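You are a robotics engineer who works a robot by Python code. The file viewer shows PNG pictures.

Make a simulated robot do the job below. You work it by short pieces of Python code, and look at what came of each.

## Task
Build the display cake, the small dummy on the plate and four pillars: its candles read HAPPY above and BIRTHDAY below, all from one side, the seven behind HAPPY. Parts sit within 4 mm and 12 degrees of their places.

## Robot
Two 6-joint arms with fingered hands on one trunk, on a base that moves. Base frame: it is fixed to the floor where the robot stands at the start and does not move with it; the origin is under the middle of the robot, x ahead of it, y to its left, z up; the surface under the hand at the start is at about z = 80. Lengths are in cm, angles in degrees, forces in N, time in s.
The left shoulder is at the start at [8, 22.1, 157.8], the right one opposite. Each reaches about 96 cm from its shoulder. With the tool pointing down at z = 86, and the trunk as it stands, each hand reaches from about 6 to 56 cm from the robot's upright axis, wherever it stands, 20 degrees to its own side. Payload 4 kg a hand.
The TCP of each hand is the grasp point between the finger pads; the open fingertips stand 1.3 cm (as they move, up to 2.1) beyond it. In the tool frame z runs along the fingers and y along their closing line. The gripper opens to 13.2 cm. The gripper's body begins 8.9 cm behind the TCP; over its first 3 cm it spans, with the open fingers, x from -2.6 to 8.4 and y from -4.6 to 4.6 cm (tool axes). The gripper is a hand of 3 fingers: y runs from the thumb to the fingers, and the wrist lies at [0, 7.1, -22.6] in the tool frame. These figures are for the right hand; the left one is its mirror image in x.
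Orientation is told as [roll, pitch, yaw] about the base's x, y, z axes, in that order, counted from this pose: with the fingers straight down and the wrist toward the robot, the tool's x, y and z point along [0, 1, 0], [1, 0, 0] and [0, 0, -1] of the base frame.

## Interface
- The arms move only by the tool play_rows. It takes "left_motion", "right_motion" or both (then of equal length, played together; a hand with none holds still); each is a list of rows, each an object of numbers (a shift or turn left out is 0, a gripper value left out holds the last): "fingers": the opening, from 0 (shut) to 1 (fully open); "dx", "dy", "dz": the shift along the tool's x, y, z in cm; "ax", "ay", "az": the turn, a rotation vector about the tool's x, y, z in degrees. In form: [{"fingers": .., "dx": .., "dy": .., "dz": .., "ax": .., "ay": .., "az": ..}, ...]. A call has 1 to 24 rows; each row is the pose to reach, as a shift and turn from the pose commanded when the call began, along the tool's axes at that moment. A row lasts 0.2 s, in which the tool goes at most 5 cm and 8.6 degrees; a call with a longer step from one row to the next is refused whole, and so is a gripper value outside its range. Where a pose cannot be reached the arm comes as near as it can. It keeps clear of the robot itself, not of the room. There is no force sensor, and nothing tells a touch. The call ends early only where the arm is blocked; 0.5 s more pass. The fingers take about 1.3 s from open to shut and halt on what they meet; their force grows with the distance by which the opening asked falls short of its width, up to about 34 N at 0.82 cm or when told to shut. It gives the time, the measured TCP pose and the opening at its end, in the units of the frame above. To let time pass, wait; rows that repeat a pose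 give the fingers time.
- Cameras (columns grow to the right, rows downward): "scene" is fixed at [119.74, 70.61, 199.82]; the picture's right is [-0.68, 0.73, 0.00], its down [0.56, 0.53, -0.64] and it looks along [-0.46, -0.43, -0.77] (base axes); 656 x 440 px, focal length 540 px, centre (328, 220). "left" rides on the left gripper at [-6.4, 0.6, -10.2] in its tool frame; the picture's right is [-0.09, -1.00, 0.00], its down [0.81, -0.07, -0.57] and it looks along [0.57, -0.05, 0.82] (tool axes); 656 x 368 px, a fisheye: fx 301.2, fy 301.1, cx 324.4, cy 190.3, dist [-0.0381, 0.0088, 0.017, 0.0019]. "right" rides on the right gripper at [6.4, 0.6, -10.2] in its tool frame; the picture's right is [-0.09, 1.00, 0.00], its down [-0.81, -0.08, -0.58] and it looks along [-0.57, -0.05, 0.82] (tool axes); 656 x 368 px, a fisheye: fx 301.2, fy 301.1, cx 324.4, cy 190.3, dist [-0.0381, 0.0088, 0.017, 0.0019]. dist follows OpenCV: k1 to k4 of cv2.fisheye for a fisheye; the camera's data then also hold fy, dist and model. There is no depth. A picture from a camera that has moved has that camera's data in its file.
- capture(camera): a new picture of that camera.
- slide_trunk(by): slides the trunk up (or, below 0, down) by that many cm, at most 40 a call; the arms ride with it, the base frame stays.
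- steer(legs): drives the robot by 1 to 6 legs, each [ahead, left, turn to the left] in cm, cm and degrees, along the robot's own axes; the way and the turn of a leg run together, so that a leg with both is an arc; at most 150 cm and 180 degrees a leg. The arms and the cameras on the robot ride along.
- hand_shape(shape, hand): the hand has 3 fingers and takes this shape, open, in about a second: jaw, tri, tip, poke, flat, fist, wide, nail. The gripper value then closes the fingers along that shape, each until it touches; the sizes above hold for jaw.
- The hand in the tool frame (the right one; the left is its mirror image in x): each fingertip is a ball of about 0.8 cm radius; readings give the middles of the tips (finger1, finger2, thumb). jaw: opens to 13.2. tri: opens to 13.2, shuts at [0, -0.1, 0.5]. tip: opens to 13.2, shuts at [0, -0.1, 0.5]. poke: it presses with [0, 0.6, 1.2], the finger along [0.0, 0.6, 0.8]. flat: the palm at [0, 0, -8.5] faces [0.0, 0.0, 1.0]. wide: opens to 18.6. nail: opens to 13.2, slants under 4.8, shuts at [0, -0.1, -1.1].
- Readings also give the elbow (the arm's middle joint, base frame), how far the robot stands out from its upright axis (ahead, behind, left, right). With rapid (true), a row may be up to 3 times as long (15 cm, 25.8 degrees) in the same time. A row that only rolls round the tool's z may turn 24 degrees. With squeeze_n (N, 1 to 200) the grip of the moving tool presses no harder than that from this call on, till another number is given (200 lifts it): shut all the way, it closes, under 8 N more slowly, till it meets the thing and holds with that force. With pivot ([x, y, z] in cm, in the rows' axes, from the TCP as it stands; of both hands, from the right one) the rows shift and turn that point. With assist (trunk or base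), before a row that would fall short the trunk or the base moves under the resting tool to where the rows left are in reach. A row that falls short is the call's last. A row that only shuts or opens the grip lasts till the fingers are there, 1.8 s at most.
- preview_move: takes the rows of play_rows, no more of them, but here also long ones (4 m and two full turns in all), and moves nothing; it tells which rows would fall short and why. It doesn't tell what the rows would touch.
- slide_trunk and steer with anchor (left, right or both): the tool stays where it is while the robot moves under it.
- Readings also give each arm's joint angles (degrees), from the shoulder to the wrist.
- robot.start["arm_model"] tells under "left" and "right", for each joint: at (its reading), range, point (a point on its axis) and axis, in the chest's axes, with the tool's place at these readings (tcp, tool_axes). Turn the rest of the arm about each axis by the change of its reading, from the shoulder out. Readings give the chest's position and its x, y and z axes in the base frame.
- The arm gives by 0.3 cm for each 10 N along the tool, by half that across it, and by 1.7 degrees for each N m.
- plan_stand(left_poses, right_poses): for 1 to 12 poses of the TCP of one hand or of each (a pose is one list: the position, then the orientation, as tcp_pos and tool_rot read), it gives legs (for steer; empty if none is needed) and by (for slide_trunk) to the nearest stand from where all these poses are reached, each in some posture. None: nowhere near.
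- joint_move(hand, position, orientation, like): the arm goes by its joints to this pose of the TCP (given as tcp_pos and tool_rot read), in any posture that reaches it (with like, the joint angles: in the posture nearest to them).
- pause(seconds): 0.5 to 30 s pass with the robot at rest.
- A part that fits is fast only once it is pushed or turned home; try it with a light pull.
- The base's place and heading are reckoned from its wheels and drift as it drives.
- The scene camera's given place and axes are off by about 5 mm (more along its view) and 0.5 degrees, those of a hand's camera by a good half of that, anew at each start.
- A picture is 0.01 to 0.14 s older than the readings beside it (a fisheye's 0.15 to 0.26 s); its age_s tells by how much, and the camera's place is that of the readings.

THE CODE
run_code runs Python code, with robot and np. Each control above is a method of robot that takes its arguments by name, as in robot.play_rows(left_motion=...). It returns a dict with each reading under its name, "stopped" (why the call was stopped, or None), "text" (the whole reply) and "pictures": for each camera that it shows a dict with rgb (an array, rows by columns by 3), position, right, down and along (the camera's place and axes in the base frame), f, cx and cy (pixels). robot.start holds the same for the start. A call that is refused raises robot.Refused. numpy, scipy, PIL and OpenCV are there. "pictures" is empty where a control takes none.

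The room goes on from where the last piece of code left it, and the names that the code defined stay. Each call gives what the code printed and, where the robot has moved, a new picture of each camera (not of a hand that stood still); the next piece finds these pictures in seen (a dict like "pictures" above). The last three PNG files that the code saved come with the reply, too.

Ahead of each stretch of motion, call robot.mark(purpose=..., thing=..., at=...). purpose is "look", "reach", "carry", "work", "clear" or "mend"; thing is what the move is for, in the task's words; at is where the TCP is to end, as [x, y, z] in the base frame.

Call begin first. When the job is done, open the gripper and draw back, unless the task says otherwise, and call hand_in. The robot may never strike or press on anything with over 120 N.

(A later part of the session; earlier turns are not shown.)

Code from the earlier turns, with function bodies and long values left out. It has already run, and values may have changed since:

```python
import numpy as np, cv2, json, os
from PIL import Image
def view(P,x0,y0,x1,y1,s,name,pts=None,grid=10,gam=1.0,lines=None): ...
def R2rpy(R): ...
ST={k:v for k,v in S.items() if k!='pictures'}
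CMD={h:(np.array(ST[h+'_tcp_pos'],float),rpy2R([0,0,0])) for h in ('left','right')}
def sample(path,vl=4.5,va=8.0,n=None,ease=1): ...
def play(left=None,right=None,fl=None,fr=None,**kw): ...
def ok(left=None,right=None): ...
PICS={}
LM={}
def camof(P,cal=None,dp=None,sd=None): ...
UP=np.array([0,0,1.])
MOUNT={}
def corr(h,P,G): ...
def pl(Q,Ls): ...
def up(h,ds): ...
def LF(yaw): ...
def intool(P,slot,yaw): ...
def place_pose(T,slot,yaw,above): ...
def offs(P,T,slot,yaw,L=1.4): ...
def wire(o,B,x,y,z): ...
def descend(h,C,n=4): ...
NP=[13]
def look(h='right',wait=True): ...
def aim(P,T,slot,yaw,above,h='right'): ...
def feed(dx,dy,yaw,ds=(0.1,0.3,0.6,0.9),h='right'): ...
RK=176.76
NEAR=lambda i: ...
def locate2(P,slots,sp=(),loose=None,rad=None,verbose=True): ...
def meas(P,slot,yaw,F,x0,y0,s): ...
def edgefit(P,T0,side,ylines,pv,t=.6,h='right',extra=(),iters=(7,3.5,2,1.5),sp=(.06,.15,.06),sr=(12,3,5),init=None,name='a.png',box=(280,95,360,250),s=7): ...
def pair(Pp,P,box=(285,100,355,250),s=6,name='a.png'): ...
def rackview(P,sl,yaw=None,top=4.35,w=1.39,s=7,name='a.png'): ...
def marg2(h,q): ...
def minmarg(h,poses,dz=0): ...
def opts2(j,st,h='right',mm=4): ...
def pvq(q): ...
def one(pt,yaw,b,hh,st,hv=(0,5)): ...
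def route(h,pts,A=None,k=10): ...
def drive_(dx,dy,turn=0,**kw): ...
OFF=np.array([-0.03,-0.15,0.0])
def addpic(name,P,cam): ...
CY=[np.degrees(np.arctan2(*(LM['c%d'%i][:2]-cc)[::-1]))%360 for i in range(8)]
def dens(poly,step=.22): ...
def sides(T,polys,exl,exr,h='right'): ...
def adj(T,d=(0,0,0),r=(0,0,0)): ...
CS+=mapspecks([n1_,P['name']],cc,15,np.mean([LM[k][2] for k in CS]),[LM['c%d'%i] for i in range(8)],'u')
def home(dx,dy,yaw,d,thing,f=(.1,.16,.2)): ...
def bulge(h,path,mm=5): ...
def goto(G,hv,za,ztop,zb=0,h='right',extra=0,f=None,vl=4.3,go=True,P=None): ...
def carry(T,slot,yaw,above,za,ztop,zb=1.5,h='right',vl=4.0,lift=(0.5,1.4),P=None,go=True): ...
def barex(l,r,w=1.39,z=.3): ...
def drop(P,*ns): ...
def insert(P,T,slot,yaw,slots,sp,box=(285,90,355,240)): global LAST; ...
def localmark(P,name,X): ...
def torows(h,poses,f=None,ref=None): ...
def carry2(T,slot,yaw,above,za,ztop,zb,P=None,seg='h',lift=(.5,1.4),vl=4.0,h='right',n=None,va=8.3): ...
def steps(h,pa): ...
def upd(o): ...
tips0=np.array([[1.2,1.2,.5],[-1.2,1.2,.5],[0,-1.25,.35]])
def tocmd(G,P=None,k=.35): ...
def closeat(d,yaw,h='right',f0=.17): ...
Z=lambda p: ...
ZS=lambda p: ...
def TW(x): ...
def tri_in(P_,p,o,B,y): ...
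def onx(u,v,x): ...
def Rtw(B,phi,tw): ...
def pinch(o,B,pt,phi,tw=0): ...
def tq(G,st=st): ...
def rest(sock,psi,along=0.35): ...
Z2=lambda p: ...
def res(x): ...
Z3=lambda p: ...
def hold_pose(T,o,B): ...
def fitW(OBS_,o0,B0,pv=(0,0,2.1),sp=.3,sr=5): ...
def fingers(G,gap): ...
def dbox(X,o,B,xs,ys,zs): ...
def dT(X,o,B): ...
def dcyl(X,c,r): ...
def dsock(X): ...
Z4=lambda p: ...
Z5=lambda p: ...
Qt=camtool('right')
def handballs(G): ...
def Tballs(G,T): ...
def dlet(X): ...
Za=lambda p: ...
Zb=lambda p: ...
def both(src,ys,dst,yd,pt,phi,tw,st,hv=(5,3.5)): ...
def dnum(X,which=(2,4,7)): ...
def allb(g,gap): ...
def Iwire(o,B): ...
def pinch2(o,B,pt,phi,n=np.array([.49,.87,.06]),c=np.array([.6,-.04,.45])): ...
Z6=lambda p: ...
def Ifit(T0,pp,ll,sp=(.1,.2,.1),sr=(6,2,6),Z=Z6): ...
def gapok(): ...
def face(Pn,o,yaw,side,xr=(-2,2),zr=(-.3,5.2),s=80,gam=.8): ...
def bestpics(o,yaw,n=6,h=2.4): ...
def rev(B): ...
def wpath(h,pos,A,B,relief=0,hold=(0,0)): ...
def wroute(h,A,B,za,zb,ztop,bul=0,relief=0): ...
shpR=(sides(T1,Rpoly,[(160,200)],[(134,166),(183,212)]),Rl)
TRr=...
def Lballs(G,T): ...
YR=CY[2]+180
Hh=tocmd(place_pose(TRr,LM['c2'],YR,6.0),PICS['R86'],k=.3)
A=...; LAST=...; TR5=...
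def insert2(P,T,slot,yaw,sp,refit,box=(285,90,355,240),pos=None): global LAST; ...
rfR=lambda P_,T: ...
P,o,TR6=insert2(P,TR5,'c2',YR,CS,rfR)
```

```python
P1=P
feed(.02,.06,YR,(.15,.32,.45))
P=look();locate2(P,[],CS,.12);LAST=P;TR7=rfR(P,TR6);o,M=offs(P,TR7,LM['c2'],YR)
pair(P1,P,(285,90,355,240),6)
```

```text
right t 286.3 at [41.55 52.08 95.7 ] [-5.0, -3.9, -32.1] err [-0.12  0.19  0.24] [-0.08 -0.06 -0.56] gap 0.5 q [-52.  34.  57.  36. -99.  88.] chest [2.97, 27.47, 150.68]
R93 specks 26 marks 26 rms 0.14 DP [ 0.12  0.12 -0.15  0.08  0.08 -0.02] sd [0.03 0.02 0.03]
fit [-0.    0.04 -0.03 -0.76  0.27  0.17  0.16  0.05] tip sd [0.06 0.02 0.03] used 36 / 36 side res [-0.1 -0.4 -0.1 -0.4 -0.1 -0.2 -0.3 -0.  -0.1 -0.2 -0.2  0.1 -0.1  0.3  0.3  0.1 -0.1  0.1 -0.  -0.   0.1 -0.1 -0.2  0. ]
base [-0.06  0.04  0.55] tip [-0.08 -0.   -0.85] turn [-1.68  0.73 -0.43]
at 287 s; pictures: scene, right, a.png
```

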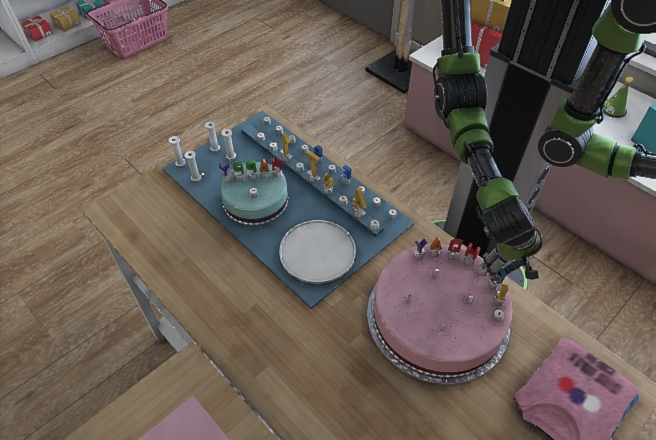

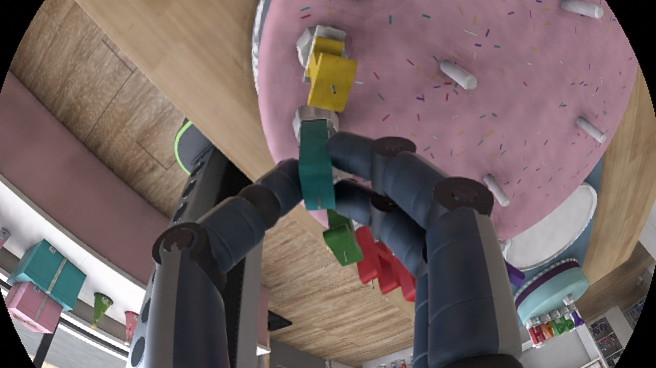

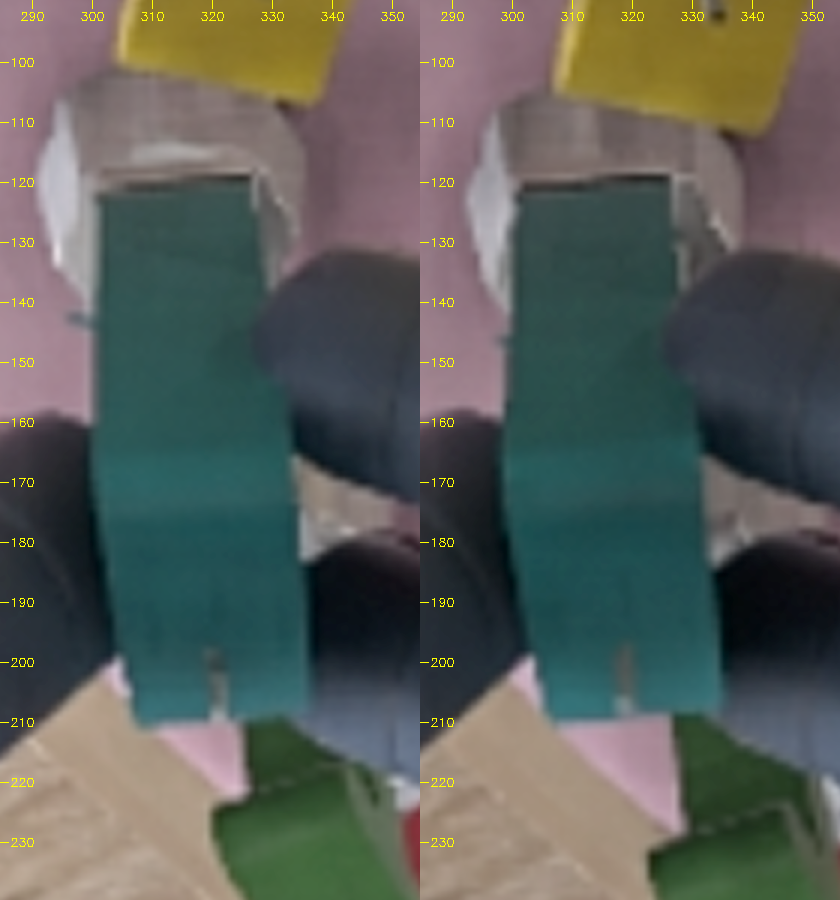

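```python
home(.02,-.02,YR,o[2]+.2,'R candle',f=(.1,.16,.21))
P=look();locate2(P,[],CS,.12);LAST=P
Q=camof(P)
view(P,270,80,370,260,6,'a.png',gam=.8,lines=pl(Q,wire(LM['c2'],LF(YR),(-1.39,1.39),(-.62,.62),(0.45,4.37))))
DONE=['c%d'%i for i in range(1,8)]
sB=NEAR(4)+LF(RK)@[0.05,-.18,0]
for st in [(2.67,27.16,-.8,150.8),(2.9,32,-.8,150.8),(3.1,36,-.8,150.8),(3.3,40,-.8,150.8),(3.1,36,-.8,147)]:
    print(st)
    for tw in (0,28,-28):
        for phi in (0,10,20,30):
            r=both(sB,RK,LM['c0'],CY[0],(0,0,2.4),phi,tw,st)
            if not any(x[0]=='-' for x in r): print('  B',tw,phi,r)
```

```text
right t 287.8 at [41.79 51.95 95.03] [-4.8, -3.9, -31.9] err [0.09 0.05 0.32] [ 0.09 -0.16 -0.35] gap 0.49 q [-52.  34.  55.  36. -98.  87.] chest [2.94, 27.44, 150.69]
right t 290.0 at [41.79 51.99 94.9 ] [-4.9, -3.9, -31.9] err [0.09 0.09 0.19] [ 0.01 -0.11 -0.35] gap 2.57 q [-52.  34.  55.  36. -97.  87.] chest [2.99, 27.49, 150.68]
  res R94 u17 [-1.14  3.16]
R94 specks 24 marks 24 rms 0.1 DP [ 0.09  0.09 -0.12  0.05  0.07 -0.13] sd [0.02 0.02 0.04]
(2.67, 27.16, -0.8, 150.8)
  B 0 30 ['28(125)', '23(131)', '7(-26)', '13(-32)']
  B 28 30 ['17(154)', '12(159)', '5(-5)', '11(-10)']
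  B -28 10 ['25(97)', '19(103)', '4(-61)', '11(-68)']
  B -28 20 ['18(98)', '13(105)', '10(-56)', '15(-63)']
  B -28 30 ['13(100)', '8(107)', '12(-48)', '17(-55)']
(2.9, 32, -0.8, 150.8)
  B 0 10 ['39(118)', '33(123)', '9(-45)', '8(-50)']
  B 0 20 ['32(120)', '26(126)', '15(-41)', '10(-45)']
  B 0 30 ['26(122)', '20(128)', '17(-34)', '13(-39)']
  B 28 20 ['21(150)', '16(155)', '9(-17)', '2(-21)']
  B 28 30 ['20(151)', '15(156)', '11(-13)', '5(-16)']
  B -28 0 ['30(92)', '23(97)', '11(-76)', '16(-80)']
  B -28 10 ['22(94)', '16(100)', '17(-71)', '19(-75)']
  B -28 20 ['16(95)', '11(102)', '20(-64)', '22(-69)']
  B -28 30 ['12(97)', '6(104)', '21(-55)', '24(-61)']
(3.1, 36, -0.8, 150.8)
  B 0 0 ['39(113)', '39(118)', '9(-55)', '3(-60)']
  B 0 10 ['36(115)', '31(121)', '9(-51)', '4(-56)']
  B 0 20 ['30(118)', '24(124)', '12(-46)', '7(-50)']
  B 0 30 ['25(119)', '19(126)', '15(-38)', '11(-43)']
  B 28 30 ['23(148)', '18(153)', '8(-17)', '3(-20)']
  B -28 0 ['27(89)', '21(95)', '19(-81)', '14(-85)']
  B -28 10 ['21(91)', '14(97)', '22(-76)', '17(-80)']
  B -28 20 ['15(93)', '9(100)', '25(-68)', '21(-73)']
  B -28 30 ['12(93)', '6(102)', '26(-59)', '25(-64)']
(3.3, 40, -0.8, 150.8)
  B 0 0 ['36(110)', '37(115)', '5(-61)', '0(-65)']
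  B 0 10 ['33(113)', '30(118)', '7(-56)', '2(-60)']
  B 0 20 ['28(115)', '23(121)', '11(-50)', '6(-54)']
  B 0 30 ['22(117)', '19(123)', '15(-42)', '11(-47)']
  B 28 30 ['26(145)', '21(150)', '6(-21)', '1(-24)']
  B -28 0 ['26(87)', '20(92)', '17(-86)', '13(-90)']
  B -28 10 ['20(89)', '14(95)', '21(-79)', '17(-84)']
  B -28 20 ['15(90)', '9(97)', '25(-72)', '21(-76)']
  B -28 30 ['13(89)', '6(98)', '28(-62)', '25(-67)']
(3.1, 36, -0.8, 147)
  B 0 10 ['32(120)', '26(125)', '4(-56)', '0(-60)']
  B 0 20 ['26(122)', '20(128)', '7(-50)', '3(-55)']
  B 0 30 ['21(124)', '15(131)', '11(-43)', '7(-48)']
  B -28 0 ['23(93)', '16(99)', '14(-86)', '10(-89)']
  B -28 10 ['16(96)', '10(102)', '17(-80)', '13(-84)']
  B -28 20 ['11(98)', '5(105)', '21(-73)', '17(-78)']
  B -28 30 ['7(100)', '2(108)', '24(-65)', '21(-70)']
at 291 s; pictures: scene, right, a.png
```

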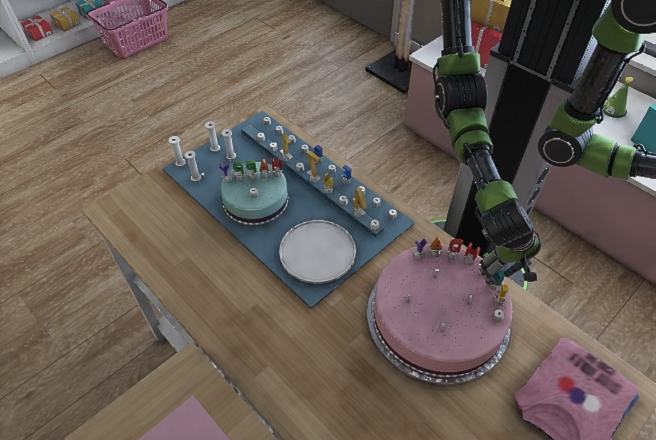

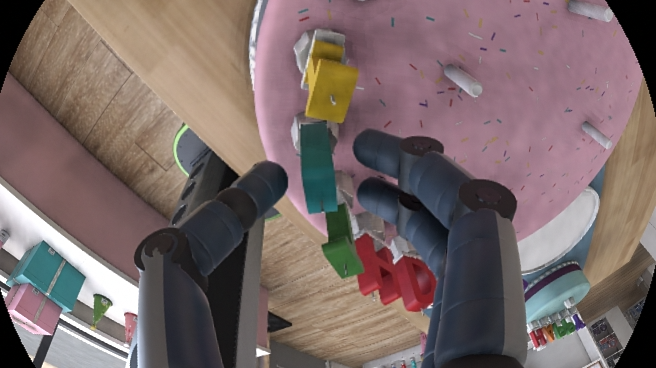

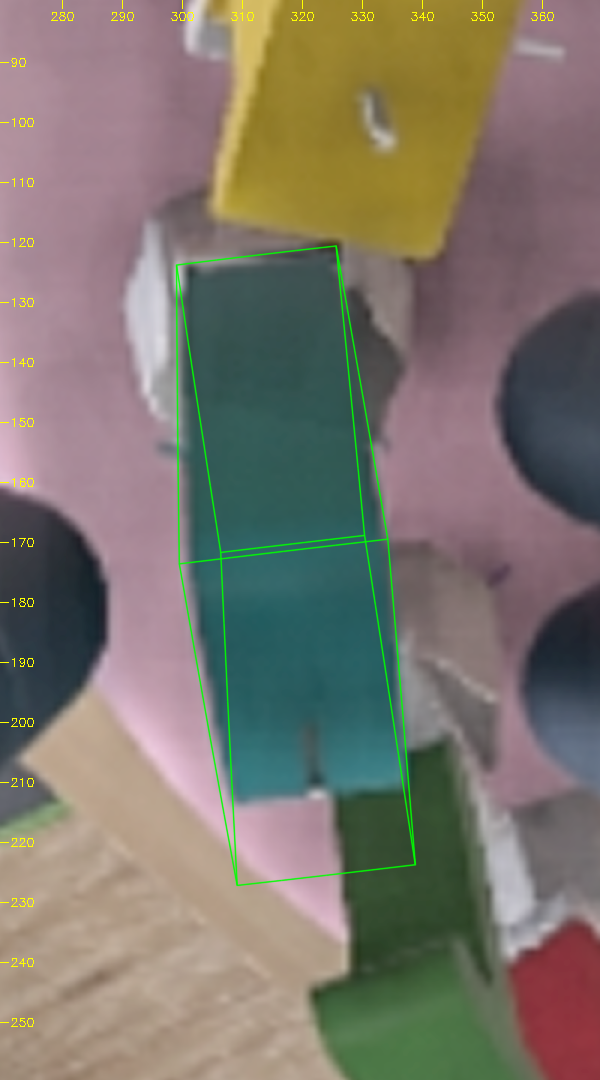

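```python
GB=pinch(sB,LF(RK),(0,0,2.42),30);GP=pinch(LM['c0'],LF(CY[0]),(0,0,2.42),30)
print('pick clear',[dnum(allb(GB,g)).round(1) for g in (2.9,2.3,1)],'place clear',[dlet(allb(GP,g)).round(1) for g in (2.5,1)])
A=CMD['right'];Hh=tocmd((GB[0]+UP*4.5,GB[1]),PICS['R54'],k=.3)
for bul in (0,4,8):
    path=up('right',(.8,))+sample(wroute('right',(A[0]+UP*.8,A[1]),Hh,4.6,5,101,bul=bul),4.8,8.3)
    print(bul,len(path),min(dlet(allb(g,2.7)) for g in path[1:]).round(1),min(dnum(allb(g,2.7)) for g in path).round(1),ok(right=path),steps('right',path))
for g in path: print(g[0],R2rpy(g[1]).round(0),dlet(allb(g,2.7)).round(1),dnum(allb(g,2.7)).round(1),tq(g))
```

```text
pick clear [np.float64(0.9), np.float64(1.1), np.float64(1.4)] place clear [np.float64(1.9), np.float64(1.4)]
right 24 rows (6.4, 15) every row is in reach
0 24 1.0 1.4 True (np.float64(4.664346034056207), np.float64(8.065765741562343))
right 24 rows (10.4, 2) every row is in reach
4 24 1.0 1.4 True (np.float64(4.623618850879212), np.float64(7.9957319384309224))
right 24 rows (10.5, 2) every row is in reach
8 24 1.0 1.4 True (np.float64(4.589290819366554), np.float64(7.937459580842242))
[41.7  51.9  95.51] [ -5.  -4. -32.] 0.7 36.4 [-52, 35, 55, 36, -98, 87] m16
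[41.7  51.88 97.81] [ -5.  -4. -32.] 1.0 36.7 [-52, 34, 60, 36, -101, 90] m13
[ 42.    49.59 100.35] [ -1.  -4. -35.] 2.7 34.7 [-50, 28, 75, 37, -104, 93] m10
[ 42.64  45.16 100.82] [  3.  -4. -42.] 3.2 30.3 [-46, 20, 88, 38, -104, 96] m11
[ 43.31  40.62 100.99] [  5.  -3. -49.] 3.6 25.8 [-41, 14, 96, 39, -103, 99] m11
[ 43.88  36.08 101.  ] [  5.  -2. -57.] 3.4 21.5 [-36, 9, 102, 39, -102, 102] m12
[ 44.29  31.74 101.  ] [  4.  -1. -65.] 3.6 17.6 [-30, 5, 107, 40, -102, 105] m13
[ 44.52  27.65 101.  ] [  3.   0. -72.] 5.2 14.1 [-25, 2, 111, 41, -101, 108] m13
[ 44.57  23.77 101.  ] [  2.   1. -80.] 7.8 11.0 [-19, -1, 114, 41, -101, 110] m14
[ 44.47  20.1  101.  ] [  1.   2. -88.] 10.6 8.4 [-13, -3, 117, 42, -100, 113] m14
[ 44.21  16.6  101.  ] [ -1.   3. -96.] 13.5 6.8 [-7, -6, 119, 43, -100, 115] m15
[ 43.8   13.27 101.  ] [  -2.    4. -104.] 16.4 6.4 [-1, -7, 120, 43, -99, 117] m15
[ 43.25  10.09 101.  ] [  -4.    4. -112.] 19.4 6.3 [6, -9, 122, 44, -99, 119] m15
[ 42.57   7.04 101.  ] [  -5.    5. -120.] 22.5 6.6 [12, -10, 123, 44, -99, 121] m16
[ 41.77   4.11 101.  ] [  -7.    5. -127.] 25.7 6.9 [18, -11, 123, 45, -98, 123] m16
[ 40.84   1.29 101.  ] [  -9.    5. -135.] 28.9 8.0 [25, -12, 124, 46, -98, 125] m16
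[ 39.8   -1.43 100.96] [ -11.    6. -143.] 32.1 6.8 [31, -13, 124, 46, -98, 127] m17
[ 38.66  -4.07 100.8 ] [ -12.    6. -151.] 35.3 6.5 [38, -13, 124, 47, -97, 129] m17
[ 37.44  -6.61 100.36] [ -15.    6. -159.] 38.3 6.3 [44, -13, 123, 47, -97, 130] m17
[36.17 -9.05 99.51] [ -18.    5. -167.] 41.2 5.7 [50, -13, 120, 48, -97, 132] m18
[ 34.91 -11.36  98.12] [ -21.    4. -174.] 43.9 4.9 [56, -11, 116, 48, -97, 134] m18
[ 33.74 -13.44  96.11] [-26.   2. 180.] 46.4 4.7 [61, -9, 110, 48, -96, 135] m18
[ 33.1  -14.6   92.32] [-30.   0. 177.] 47.8 2.7 [64, -7, 101, 48, -94, 134] m20
[ 33.09 -14.61  90.03] [-30.   0. 177.] 47.8 1.4 [64, -6, 97, 48, -92, 131] m23
at 291 s; pictures: scene
```

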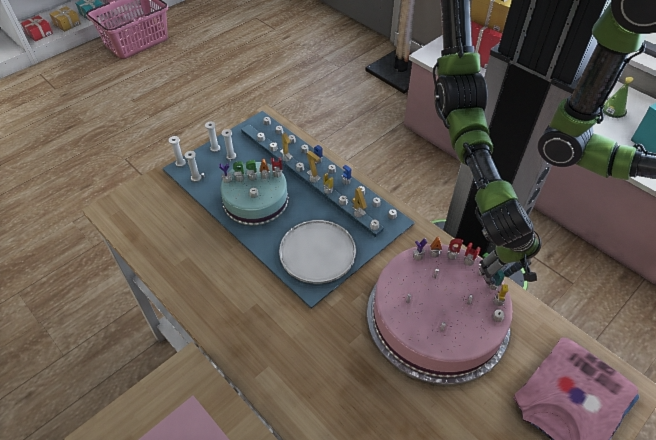

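```python
path=up('right',(1.,))+sample(wroute('right',(A[0]+UP*1.,A[1]),Hh,4.8,5,101,bul=4),4.8,8.3,n=23)
robot.mark(purpose='reach',thing='B candle',at=[float(x) for x in GB[0]])
print(steps('right',path))
if ok(right=path):
    play(right=path,fr=.2)
    P=look();LAST=P
    VW=rackview(P,sB)
    b=bestpics(NEAR(4),RK,60)
    print([(k,s) for _,k,s in b])
    Image.fromarray(np.hstack([face(k,NEAR(4),RK,1) for k in ('R46','R45','R51','R53')])).save('b.png')
```

```text
(np.float64(4.622450229351405), np.float64(7.993534110374654))
right 24 rows (9.8, 2) every row is in reach
right t 295.8 at [ 32.52 -14.47  90.04] [-29.9, 0.3, 176.5] err [-0.57  0.14  0.01] [ 0.09 -0.2  -0.27] gap 2.44 q [ 64.  -7.  98.  49. -92. 131.] chest [2.9, 27.15, 150.74]
view origin 253 17 7
[('R20', 1), ('R17', 1), ('R19', 1), ('R37', -1), ('R95', -1)]
at 296 s; pictures: scene, right, a.png, b.png
```

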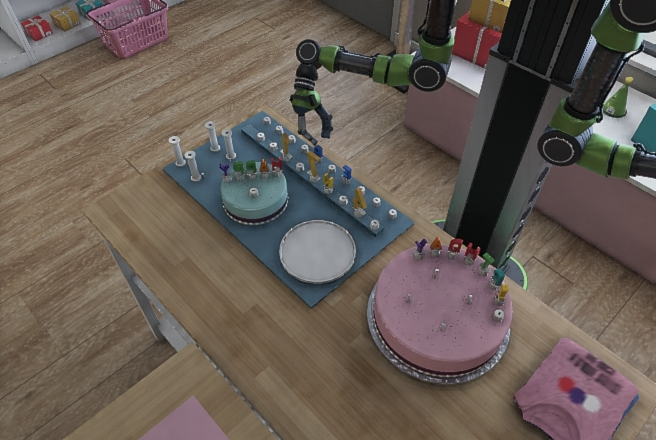

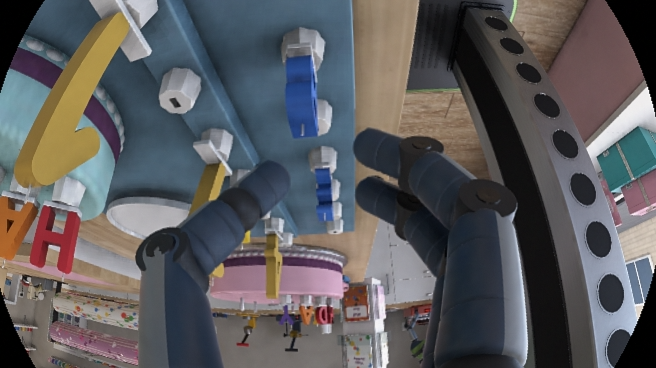

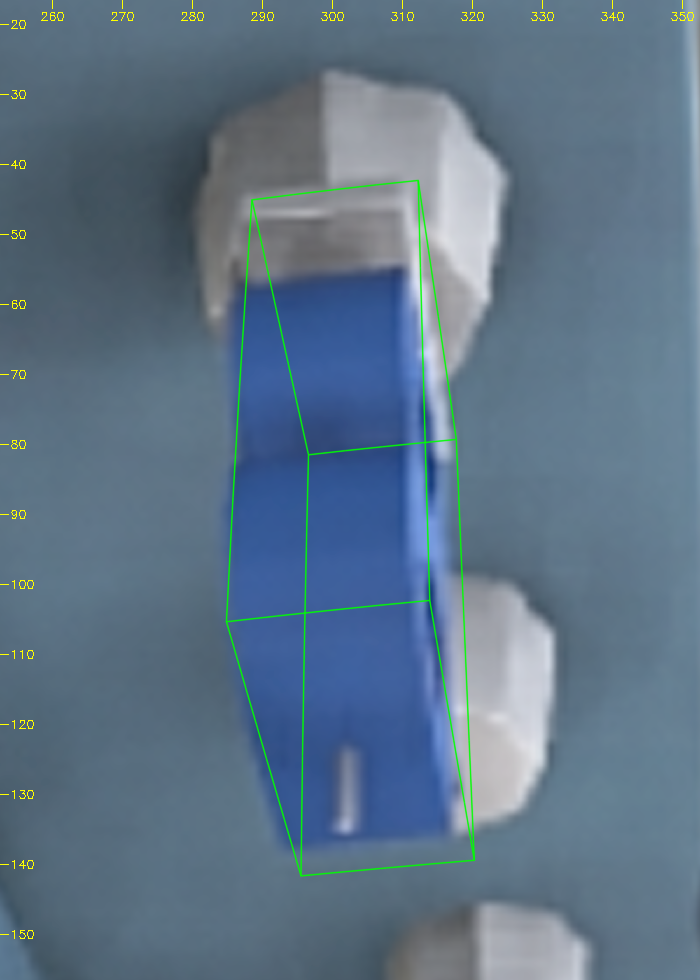

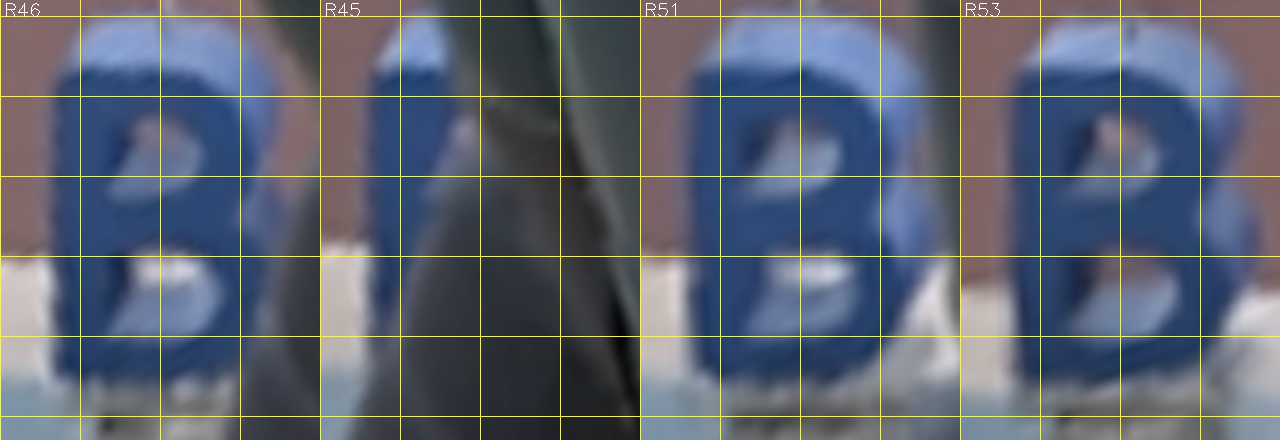

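```python
m=meas(P,sB,RK,{'barL':((238,214),.35),'barR':((418,198),.35),'ftL':((283,852),4.33),'ftR':((450,836),4.33),'wick':((347,748),4.38)},*VW)
d=np.array([(m['barL'][0]+m['barR'][0])/2-1.39,np.mean([v[1] for v in m.values()]),0]);print(d)
sB2=sB+LF(RK)@(d*[.6,1,0])
GB=pinch(sB2,LF(RK),(-.02,0,2.39),30);C=tocmd(GB,P,k=.8);print(C[0]-CMD['right'][0])
play(right=descend('right',C)[:5],fr=[.2,.2,.19,.18,.17])
P=look();LAST=P
T0=intool(P,sB2,RK)
Bpoly=[[(1.05,.75),(1.3,1.1),(1.38,1.55),(1.3,1.95)],[(1.15,2.95),(1.18,3.3),(1.05,3.8),(.7,4.2),(.1,4.37),(-.9,4.37)]];Bl=[(.8,.58,1),(-1.12,4.36,-1)]
T1=edgefit(P,T0,sides(T0,Bpoly,[],[]),Bl,(0,0,2.4),t=.603,sp=(.15,.25,.1),sr=(1,1,2),iters=(5,3,1.5,1.5),box=(280,100,360,255))
print([(T1[1].T@(t-T1[0])).round(2) for t in tips0],[(T0[1].T@(t-T0[0])).round(2) for t in tips0])
```

```text
barL [1.52 0.68 0.35]
barR [ 1.48 -0.63  0.35]
ftL [-1.11  0.7   4.33]
ftR [-1.11 -0.48  4.33]
wick [0.06 0.07 4.38]
[0.11 0.07 0.  ]
[ 0.58 -0.25 -4.63]
right t 298.3 at [ 33.29 -14.68  85.65] [-30.2, -0.1, 176.6] err [-0.38  0.18  0.26] [ 0.1  -0.11 -0.31] gap 2.23 q [ 63.  -5.  88.  48. -86. 126.] chest [2.92, 27.12, 150.73]
fit [ 0.09 -0.06  0.02 -0.33 -0.47  0.79  0.32  0.24] tip sd [0.07 0.01 0.03] used 49 / 52 side res [ 0.6  0.2  0.3  0.1 -0.1  0.2 -0.1  0.2  0.  -0.1  0.  -0.1  0.  -0.   0.  -0.1  0.  -0.   0.   0.1 -0.3 -0.1 -0.  -0.1 -0.3 -0.  -0.1 -0.3 -0.3 -0.4 -0.1
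 -0.1  0.1 -0.1  0.1  0.1  0.2  0.4  0.4  0.9]
[array([ 0.82, -1.14,  1.94]), array([-1.25, -1.12,  3.16]), array([-0.1 ,  1.32,  2.69])] [array([ 0.93, -1.2 ,  1.98]), array([-1.14, -1.19,  3.18]), array([-0.03,  1.26,  2.71])]
at 299 s; pictures: scene, right, a.png
```

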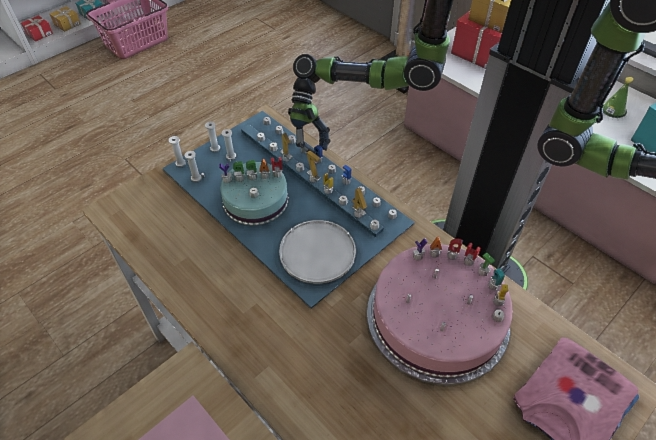

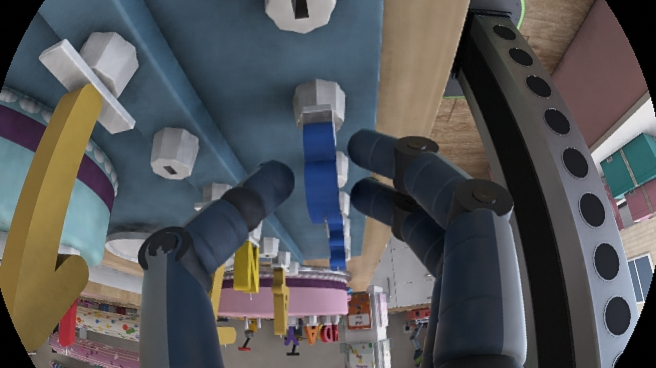

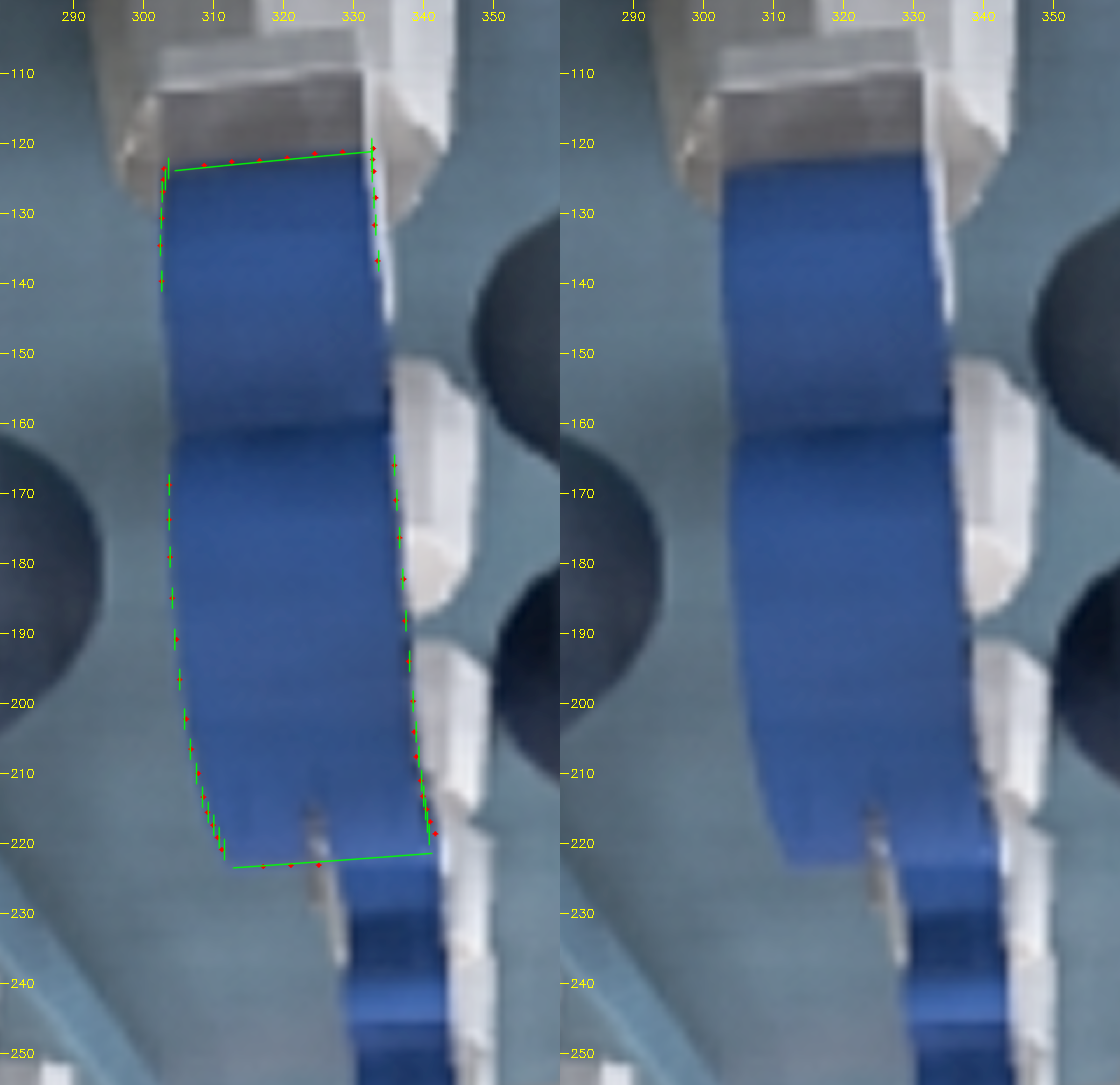

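```python
dd=np.array([.15,-.08,-.25]);closeat(dd,RK,f0=.16)
PG=look()
shpB=(sides(T1,Bpoly,[(160,202)],[(132,168),(180,216)]),Bl)
TB=edgefit(PG,(T1[0]-T1[1]@dd,T1[1]),*shpB,(0,0,2.4),t=.603,sp=(.1,.15,.1),sr=(3,1.5,4),iters=(4,2.5,1.5,1.5),box=(280,100,360,255))
print([(TB[1].T@(t-TB[0])).round(2) for t in PG['tips']])
Hh=tocmd(place_pose(TB,LM['c0'],CY[0],5.5),PICS['R86'],k=.3);A=CMD['right']
for ab in (0,2,5.5): print(tq(place_pose(TB,LM['c0'],CY[0],ab)))
for bul in (4,8,11):
    W=wroute('right',(A[0]+UP*2.9,A[1]),Hh,7,.5,104,bul=bul);path=sample(W,4.9,8.4)
    print(bul,len(path),min(dlet(np.r_[allb(g,1),Lballs(g,TB)]) for g in path).round(1),min(dnum(np.r_[allb(g,1),Lballs(g,TB)]) for g in path).round(1),minmarg('right',path))
```

```text
right t 300.6 at [ 33.26 -14.79  85.41] [-30.1, -0.2, 176.6] err [-0.32  0.22  0.27] [ 0.01 -0.   -0.31] gap 0.96 q [ 63.  -5.  87.  48. -86. 126.] chest [2.92, 27.12, 150.73]
[[1.11, 1.25, 0.54], [-1.22, 1.15, 0.54], [0.09, -1.23, 0.36]]
fit [-0.07 -0.03  0.02  2.12  0.95 -2.02  0.73  1.05] tip sd [0.09 0.02 0.04] used 33 / 35 side res [ 0.1  0.2  0.  -0.  -0.2 -0.1 -0.3 -0.1 -0.  -0.2 -0.1 -0.2 -0.1 -0.1 -0.1 -0.1 -0.   0.1  0.1  0.  -0.   0.1  0.1]
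[array([ 1.  , -1.24,  1.75]), array([-1.03, -1.14,  2.9 ]), array([0.15, 1.25, 2.33])]
[-66, 40, 38, -45, -92, -29] m9
[-66, 38, 44, -45, -95, -32] m13
[-66, 37, 53, -46, -100, -37] m14
4 40 1.4 1.2 (7.2, 10)
8 40 1.4 1.2 (12.3, 12)
11 39 1.4 1.2 (14.5, 11)
at 301 s; pictures: scene, right, a.png
```

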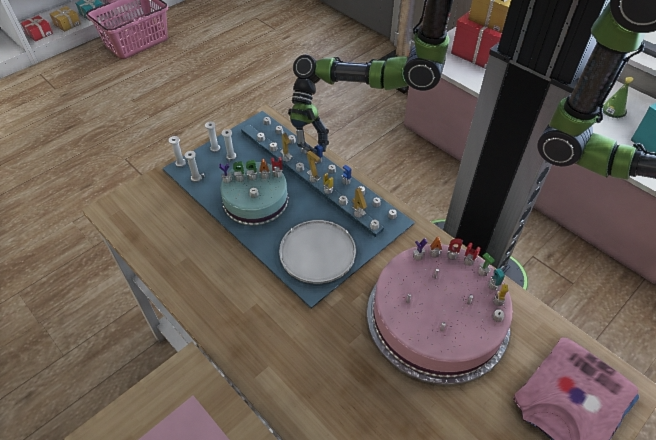

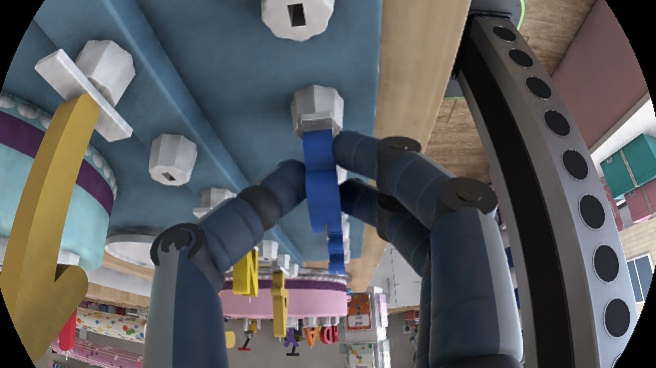

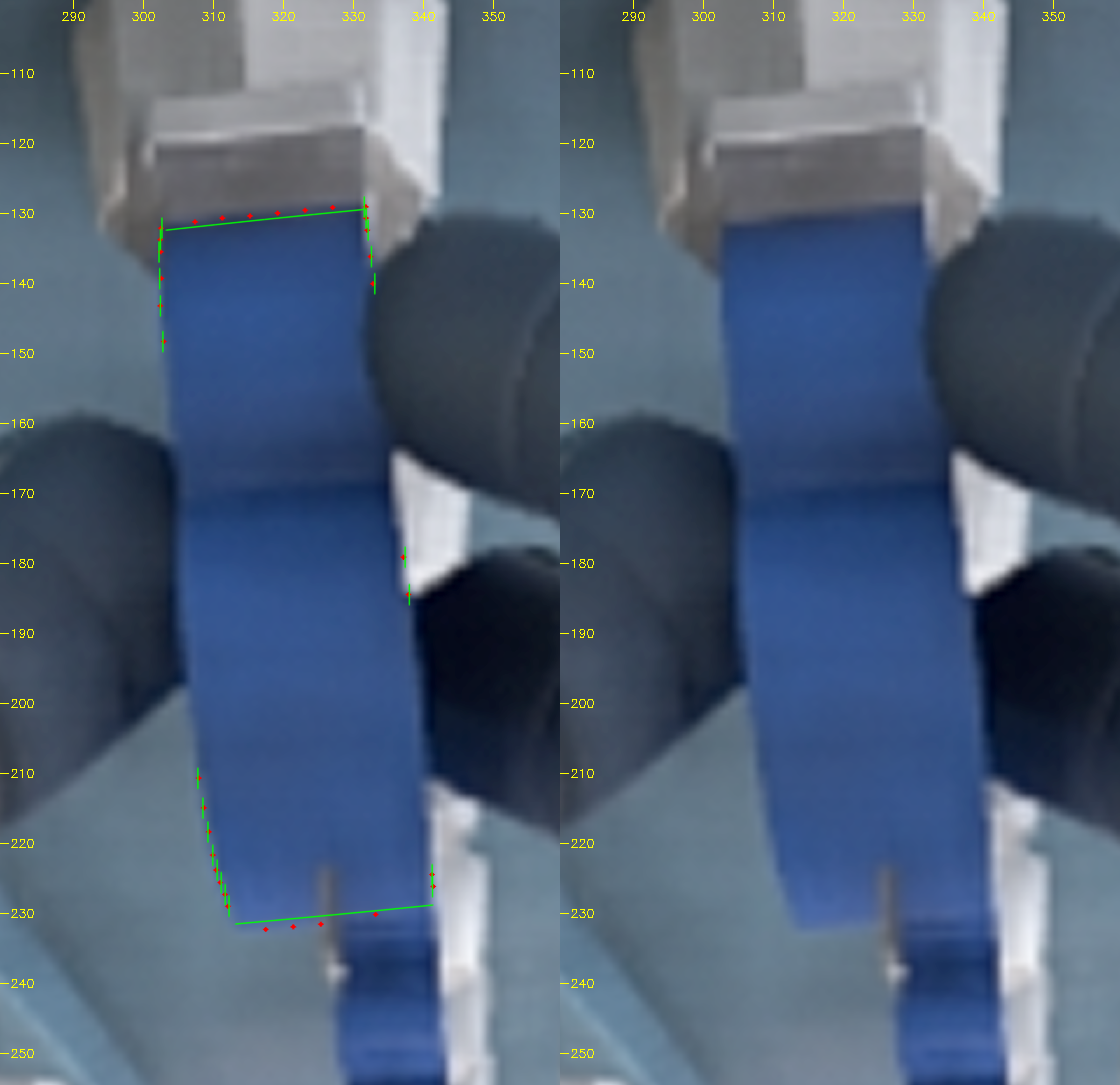

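```python
W=wroute('right',(A[0]+UP*1.4,A[1]),Hh,8.5,.5,104.5,bul=8)
path=up('right',(.5,1.4))+sample(W,4.6,8.3)
print(len(path),steps('right',path),min(dlet(np.r_[allb(g,1),Lballs(g,TB)]) for g in path).round(1),min(dnum(np.r_[allb(g,1),Lballs(g,TB)]) for g in path).round(1),minmarg('right',path))
robot.mark(purpose='carry',thing='B candle',at=[float(x) for x in place_pose(TB,LM['c0'],CY[0],0)[0]])
if ok(right=path):
    play(right=path)
    P=look();locate2(P,['c0'],CS,.3);LAST=P;gapok()
    TB1=edgefit(P,TB,*shpB,(0,0,2.4),t=.603,sp=(.05,.15,.05),sr=(10,1.5,5),iters=(5,3,1.5,1.5),box=(280,100,360,255))
    offs(P,TB1,LM['c0'],CY[0])
```

```text
42 (np.float64(4.592140277292815), np.float64(8.289954374417043)) 1.4 1.0 (11.4, 14)
right 42 rows (11.4, 14) every row is in reach
right t 310.9 at [47.98 57.19 99.86] [-29.6, -1.8, 110.0] err [-0.06  0.18  0.17] [-0.17 -0.08 -0.01] gap 0.87 q [ -66.   36.   55.  -46. -101.  -38.] chest [2.89, 27.54, 150.79]
Traceback (most recent call last):
  File "code38", line 7, in look
    NP[0]+=1;P=addpic(h[0].upper()+str(NP[0]),cap(h,2),h)
               ~~~~~~^^^^^^^^^^^^^^^^^^^^^^^^^^^^^^^^^^^^
  File "code68", line 10, in addpic
    _addpic3(name,P,cam)
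    ~~~~~~~~^^^^^^^^^^^^
  File "code33", line 15, in addpic
    def addpic(name,P,cam): _addpic2(name,P,cam);blend(P);return P
                                                 ~~~~~^^^
  File "code33", line 8, in blend
    camof(P);h=P['cam'];p,R=P['tcp'];c=p+(TB if h=='right' else 0)+R@MOUNT[h][0];Rc=R@MOUNT[h][1]
                                       ~^^~~~~~~~~~~~~~~~~~~~~~~~~
ValueError: setting an array element with a sequence. The requested array has an inhomogeneous shape after 2 dimensions. The detected shape was (2, 3) + inhomogeneous part.
at 311 s; pictures: scene, right
```

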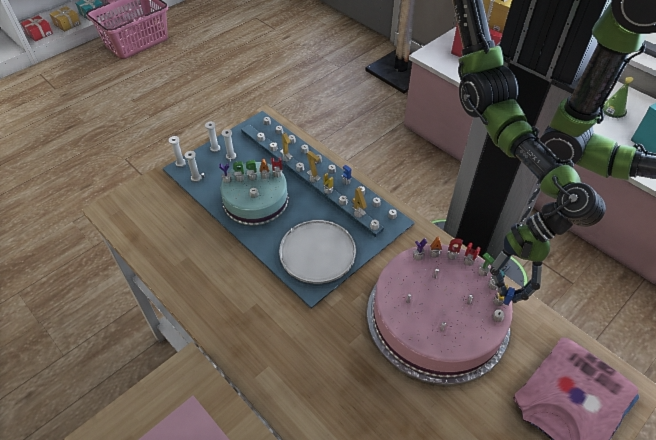

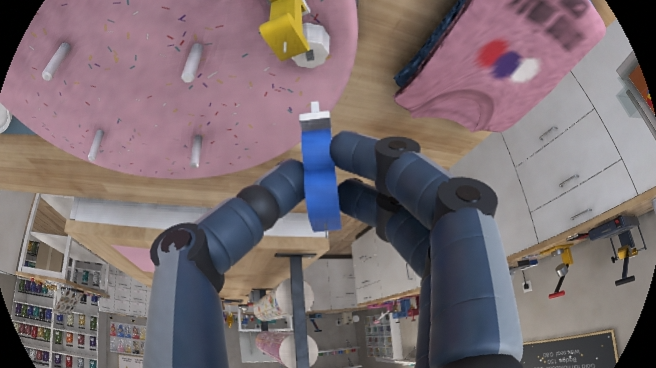

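```python
TBb=TB
import types,dis
used={}
for k,f in list(globals().items()):
    if isinstance(f,types.FunctionType):
        def names(c):
            s={i.argval for i in dis.get_instructions(c) if i.opname=='LOAD_GLOBAL'}
            for x in c.co_consts:
                if isinstance(x,types.CodeType): s|=names(x)
            return s
        for n in names(f.__code__):
            if n in globals() and not callable(globals()[n]) and not isinstance(globals()[n],types.ModuleType): used.setdefault(n,[]).append(k)
print({k:v[:4] for k,v in used.items()})
```

```text
{'robot': ['cap', 'play', 'ok', 'look'], 'R0T': ['rpy2R', 'R2rpy'], 'KM': ['fk', 'ik', 'margin', 'aik'], 'ST': ['upd', 'pose', 'chest', 'qnow'], 'JI': ['qnow'], 'CMD': ['torows', 'play', 'line', 'up'], 'OFF': ['addpic', 'tocmd'], 'DP': ['camof', 'ba', 'tool_of', '_addpic'], 'CAL': ['camof', 'ba', 'camtool'], 'OBS': ['obs', 'ba', 'locate2', 'drop'], 'PICS': ['ba', 'autoslots', '_addpic', 'locate'], 'LM': ['ba', 'NEAR', 'FAR', 'autoslots'], 'EXTRA': ['ba', 'level'], 'SIGP': ['ba', 'blend', '_addpic2', 'look'], 'PRI': ['ba'], 'SD': ['ba', 'locate2'], 'MOUNT': ['tool_of', 'camtool', 'blend'], 'R0': ['camtool'], 'L0': ['camtool'], 'rx': ['NEAR', 'rk'], 'SP': ['NEAR', 'FAR'], 'ry': ['NEAR', 'FAR', 'rk'], 'cur_stand': ['_addpic'], 'UP': ['box', 'up', 'LF', 'place_pose'], 'RK': ['opts', 'feas', 'rackview', 'opts2'], 'JOBS': ['opts'], 'TB': ['blend'], 'SIG0': ['_addpic2'], 'NP': ['look'], 'LAST': ['tocmd'], 'J2': ['opts2'], 'OB2': ['res'], 'B0': ['TW'], 'Qt': ['onx'], 'CY': ['dlet'], 'DONE': ['dlet'], 'shpR': ['rfR']}
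at 311 s; pictures: none, as the robot has not moved
```

```python
E=np.array([P_['position']-OFF-P_['tcp'][0]-P_['tcp'][1]@MOUNT['right'][0] for k,P_ in PICS.items() if k[0]=='R' and k[1:].isdigit() and 43<=int(k[1:])<NP[0] and P_.get('blended')])
print(len(E),E.mean(0),E.std(0));TB=E.mean(0)
PICS.pop('R%d'%NP[0],None)
P=look(wait=False);locate2(P,[],CS,.3);LAST=P;gapok()
TB1=edgefit(P,TBb,*shpB,(0,0,2.4),t=.603,sp=(.05,.15,.05),sr=(10,1.5,5),iters=(5,3,1.5,1.5),box=(280,90,360,245))
offs(P,TB1,LM['c0'],CY[0])
view(P,290,95,340,140,16,'b.png',gam=1,grid=5,lines=pl(Qt,wire(*TB1,(-.36,.36),(-.18,.18),(-1.4,.08))+wire(*TB1,(-1.39,1.39),(-.645,.645),(.08,.45))))
```

```text
55 [ 0.13  0.04 -0.09] [0.05 0.05 0.04]
  res R99 u22 [-2.51  2.65]
  res R99 u48 [-0.92 -0.27]
R99 specks 29 marks 29 rms 0.19 DP [ 0.05  0.14 -0.01 -0.03  0.1  -0.09] sd [0.03 0.04 0.04]
pinch span 2.79
fit [ 0.01  0.03 -0.01 -0.01 -0.84  1.38  1.03  0.66] tip sd [0.08 0.02 0.03] used 34 / 35 side res [ 0.2  0.2  0.   0.1 -0.1 -0.  -0.1 -0.  -0.1 -0.7  0.1 -0.  -0.1 -0.1 -0.1 -0.  -0.1 -0.1  0.1 -0.1 -0.   0.1 -0. ]
base [ 0.13 -0.07  5.75] tip [ 0.15 -0.07  4.35] turn [-0.01 -0.87  1.42]
at 311 s; pictures: a.png, b.png
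```

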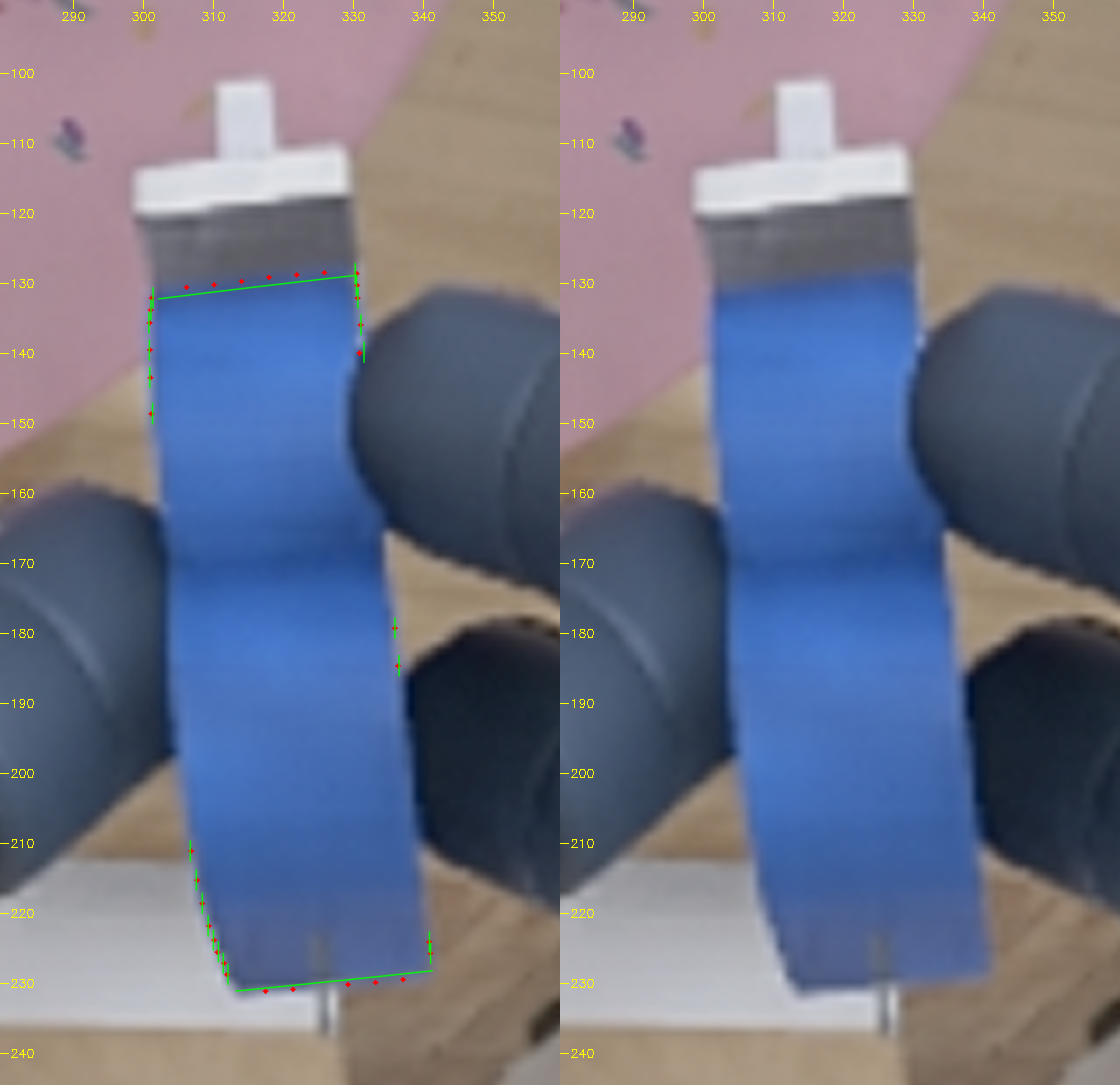

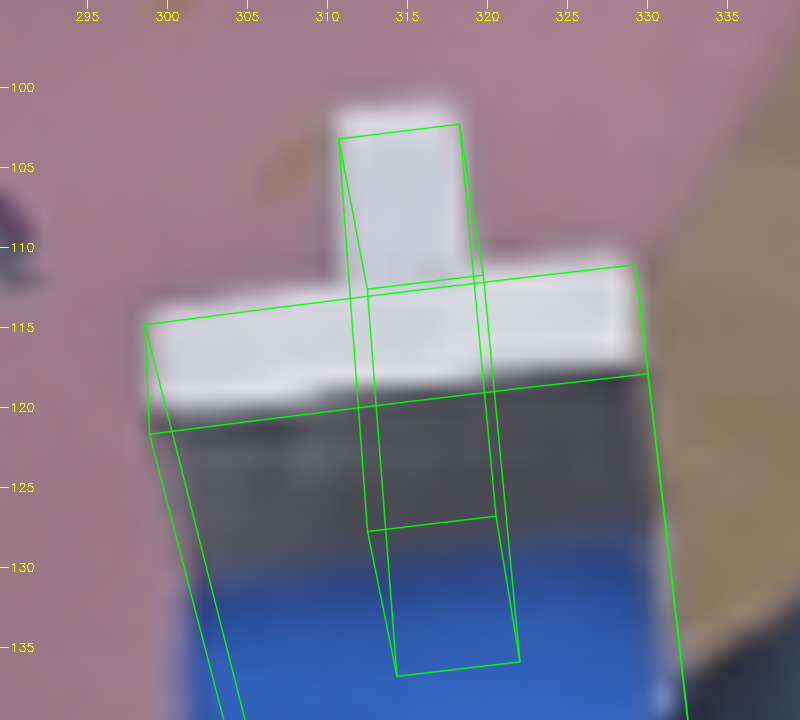

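```python
TB2=adj(TB1,(0,0,0),(0,.5,0));TB2=(TB2[0]+TB2[1]@[-.02,0,0],TB2[1])
rfB=lambda P_,T:edgefit(P_,T,*shpB,(0,0,2.4),t=.603,sp=(.03,.1,.04),sr=(5,.5,3),iters=(3,1.5,1.5),name=None)
P,o,TB3=insert2(P,TB2,'c0',CY[0],CS,rfB,box=(285,75,355,240))
```

```text
right 2 rows (9.2, 1) every row is in reach
move [ 0.11 -0.03 -3.7 ] [ 0.1  -0.36 -1.42]
right t 313.1 at [48.19 57.3  96.36] [-30.0, -2.1, 108.5] err [0.04 0.32 0.37] [ 0.14  0.   -0.11] gap 0.9 q [-66.  38.  46. -45. -97. -32.] chest [2.88, 27.49, 150.79]
  res R100 u22 [-2.29  2.1 ]
R100 specks 30 marks 30 rms 0.17 DP [ 0.01  0.06 -0.06 -0.03  0.04 -0.05] sd [0.02 0.02 0.03]
pinch span 2.79
fit [ 0.    0.02  0.01  0.01  0.01 -1.47  0.68  0.81] tip sd [0.04 0.02 0.03] used 35 / 35 side res [ 0.2  0.  -0.   0.1 -0.   0.1 -0.   0.  -0.  -0.5 -0.1 -0.  -0.1 -0.1 -0.1 -0.1 -0.   0.1  0.1  0.1  0.  -0.   0.1]
base [-0.09 -0.05  2.12] tip [-0.09 -0.05  0.72] turn [-0.12  0.02 -1.51]
right t 315.0 at [48.12 57.05 95.03] [-29.9, -2.0, 108.5] err [0.02 0.12 0.24] [ 0.01  0.07 -0.11] gap 0.95 q [-66.  39.  42. -45. -95. -30.] chest [2.88, 27.49, 150.79]
R101 specks 25 marks 25 rms 0.18 DP [ 0.12  0.15 -0.11 -0.08 -0.04 -0.05] sd [0.02 0.02 0.03]
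pinch span 2.79
fit [ 0.01 -0.   -0.   -0.42 -0.03  0.19  0.84  0.65] tip sd [0.04 0.02 0.03] used 27 / 35 side res [-2.   0.1 -2.   0.1 -2.   0.1  2.  -0.   2.  -0.5 -1.  -0.  -0.1  0.  -0.3 -0.  -0.1 -0.  -0.   0.1  0.   0.1  0. ]
base [-0.05  0.06  0.79] tip [-0.05  0.05 -0.61] turn [-0.54 -0.02 -1.33]
at 315 s; pictures: scene, right, a.png
```

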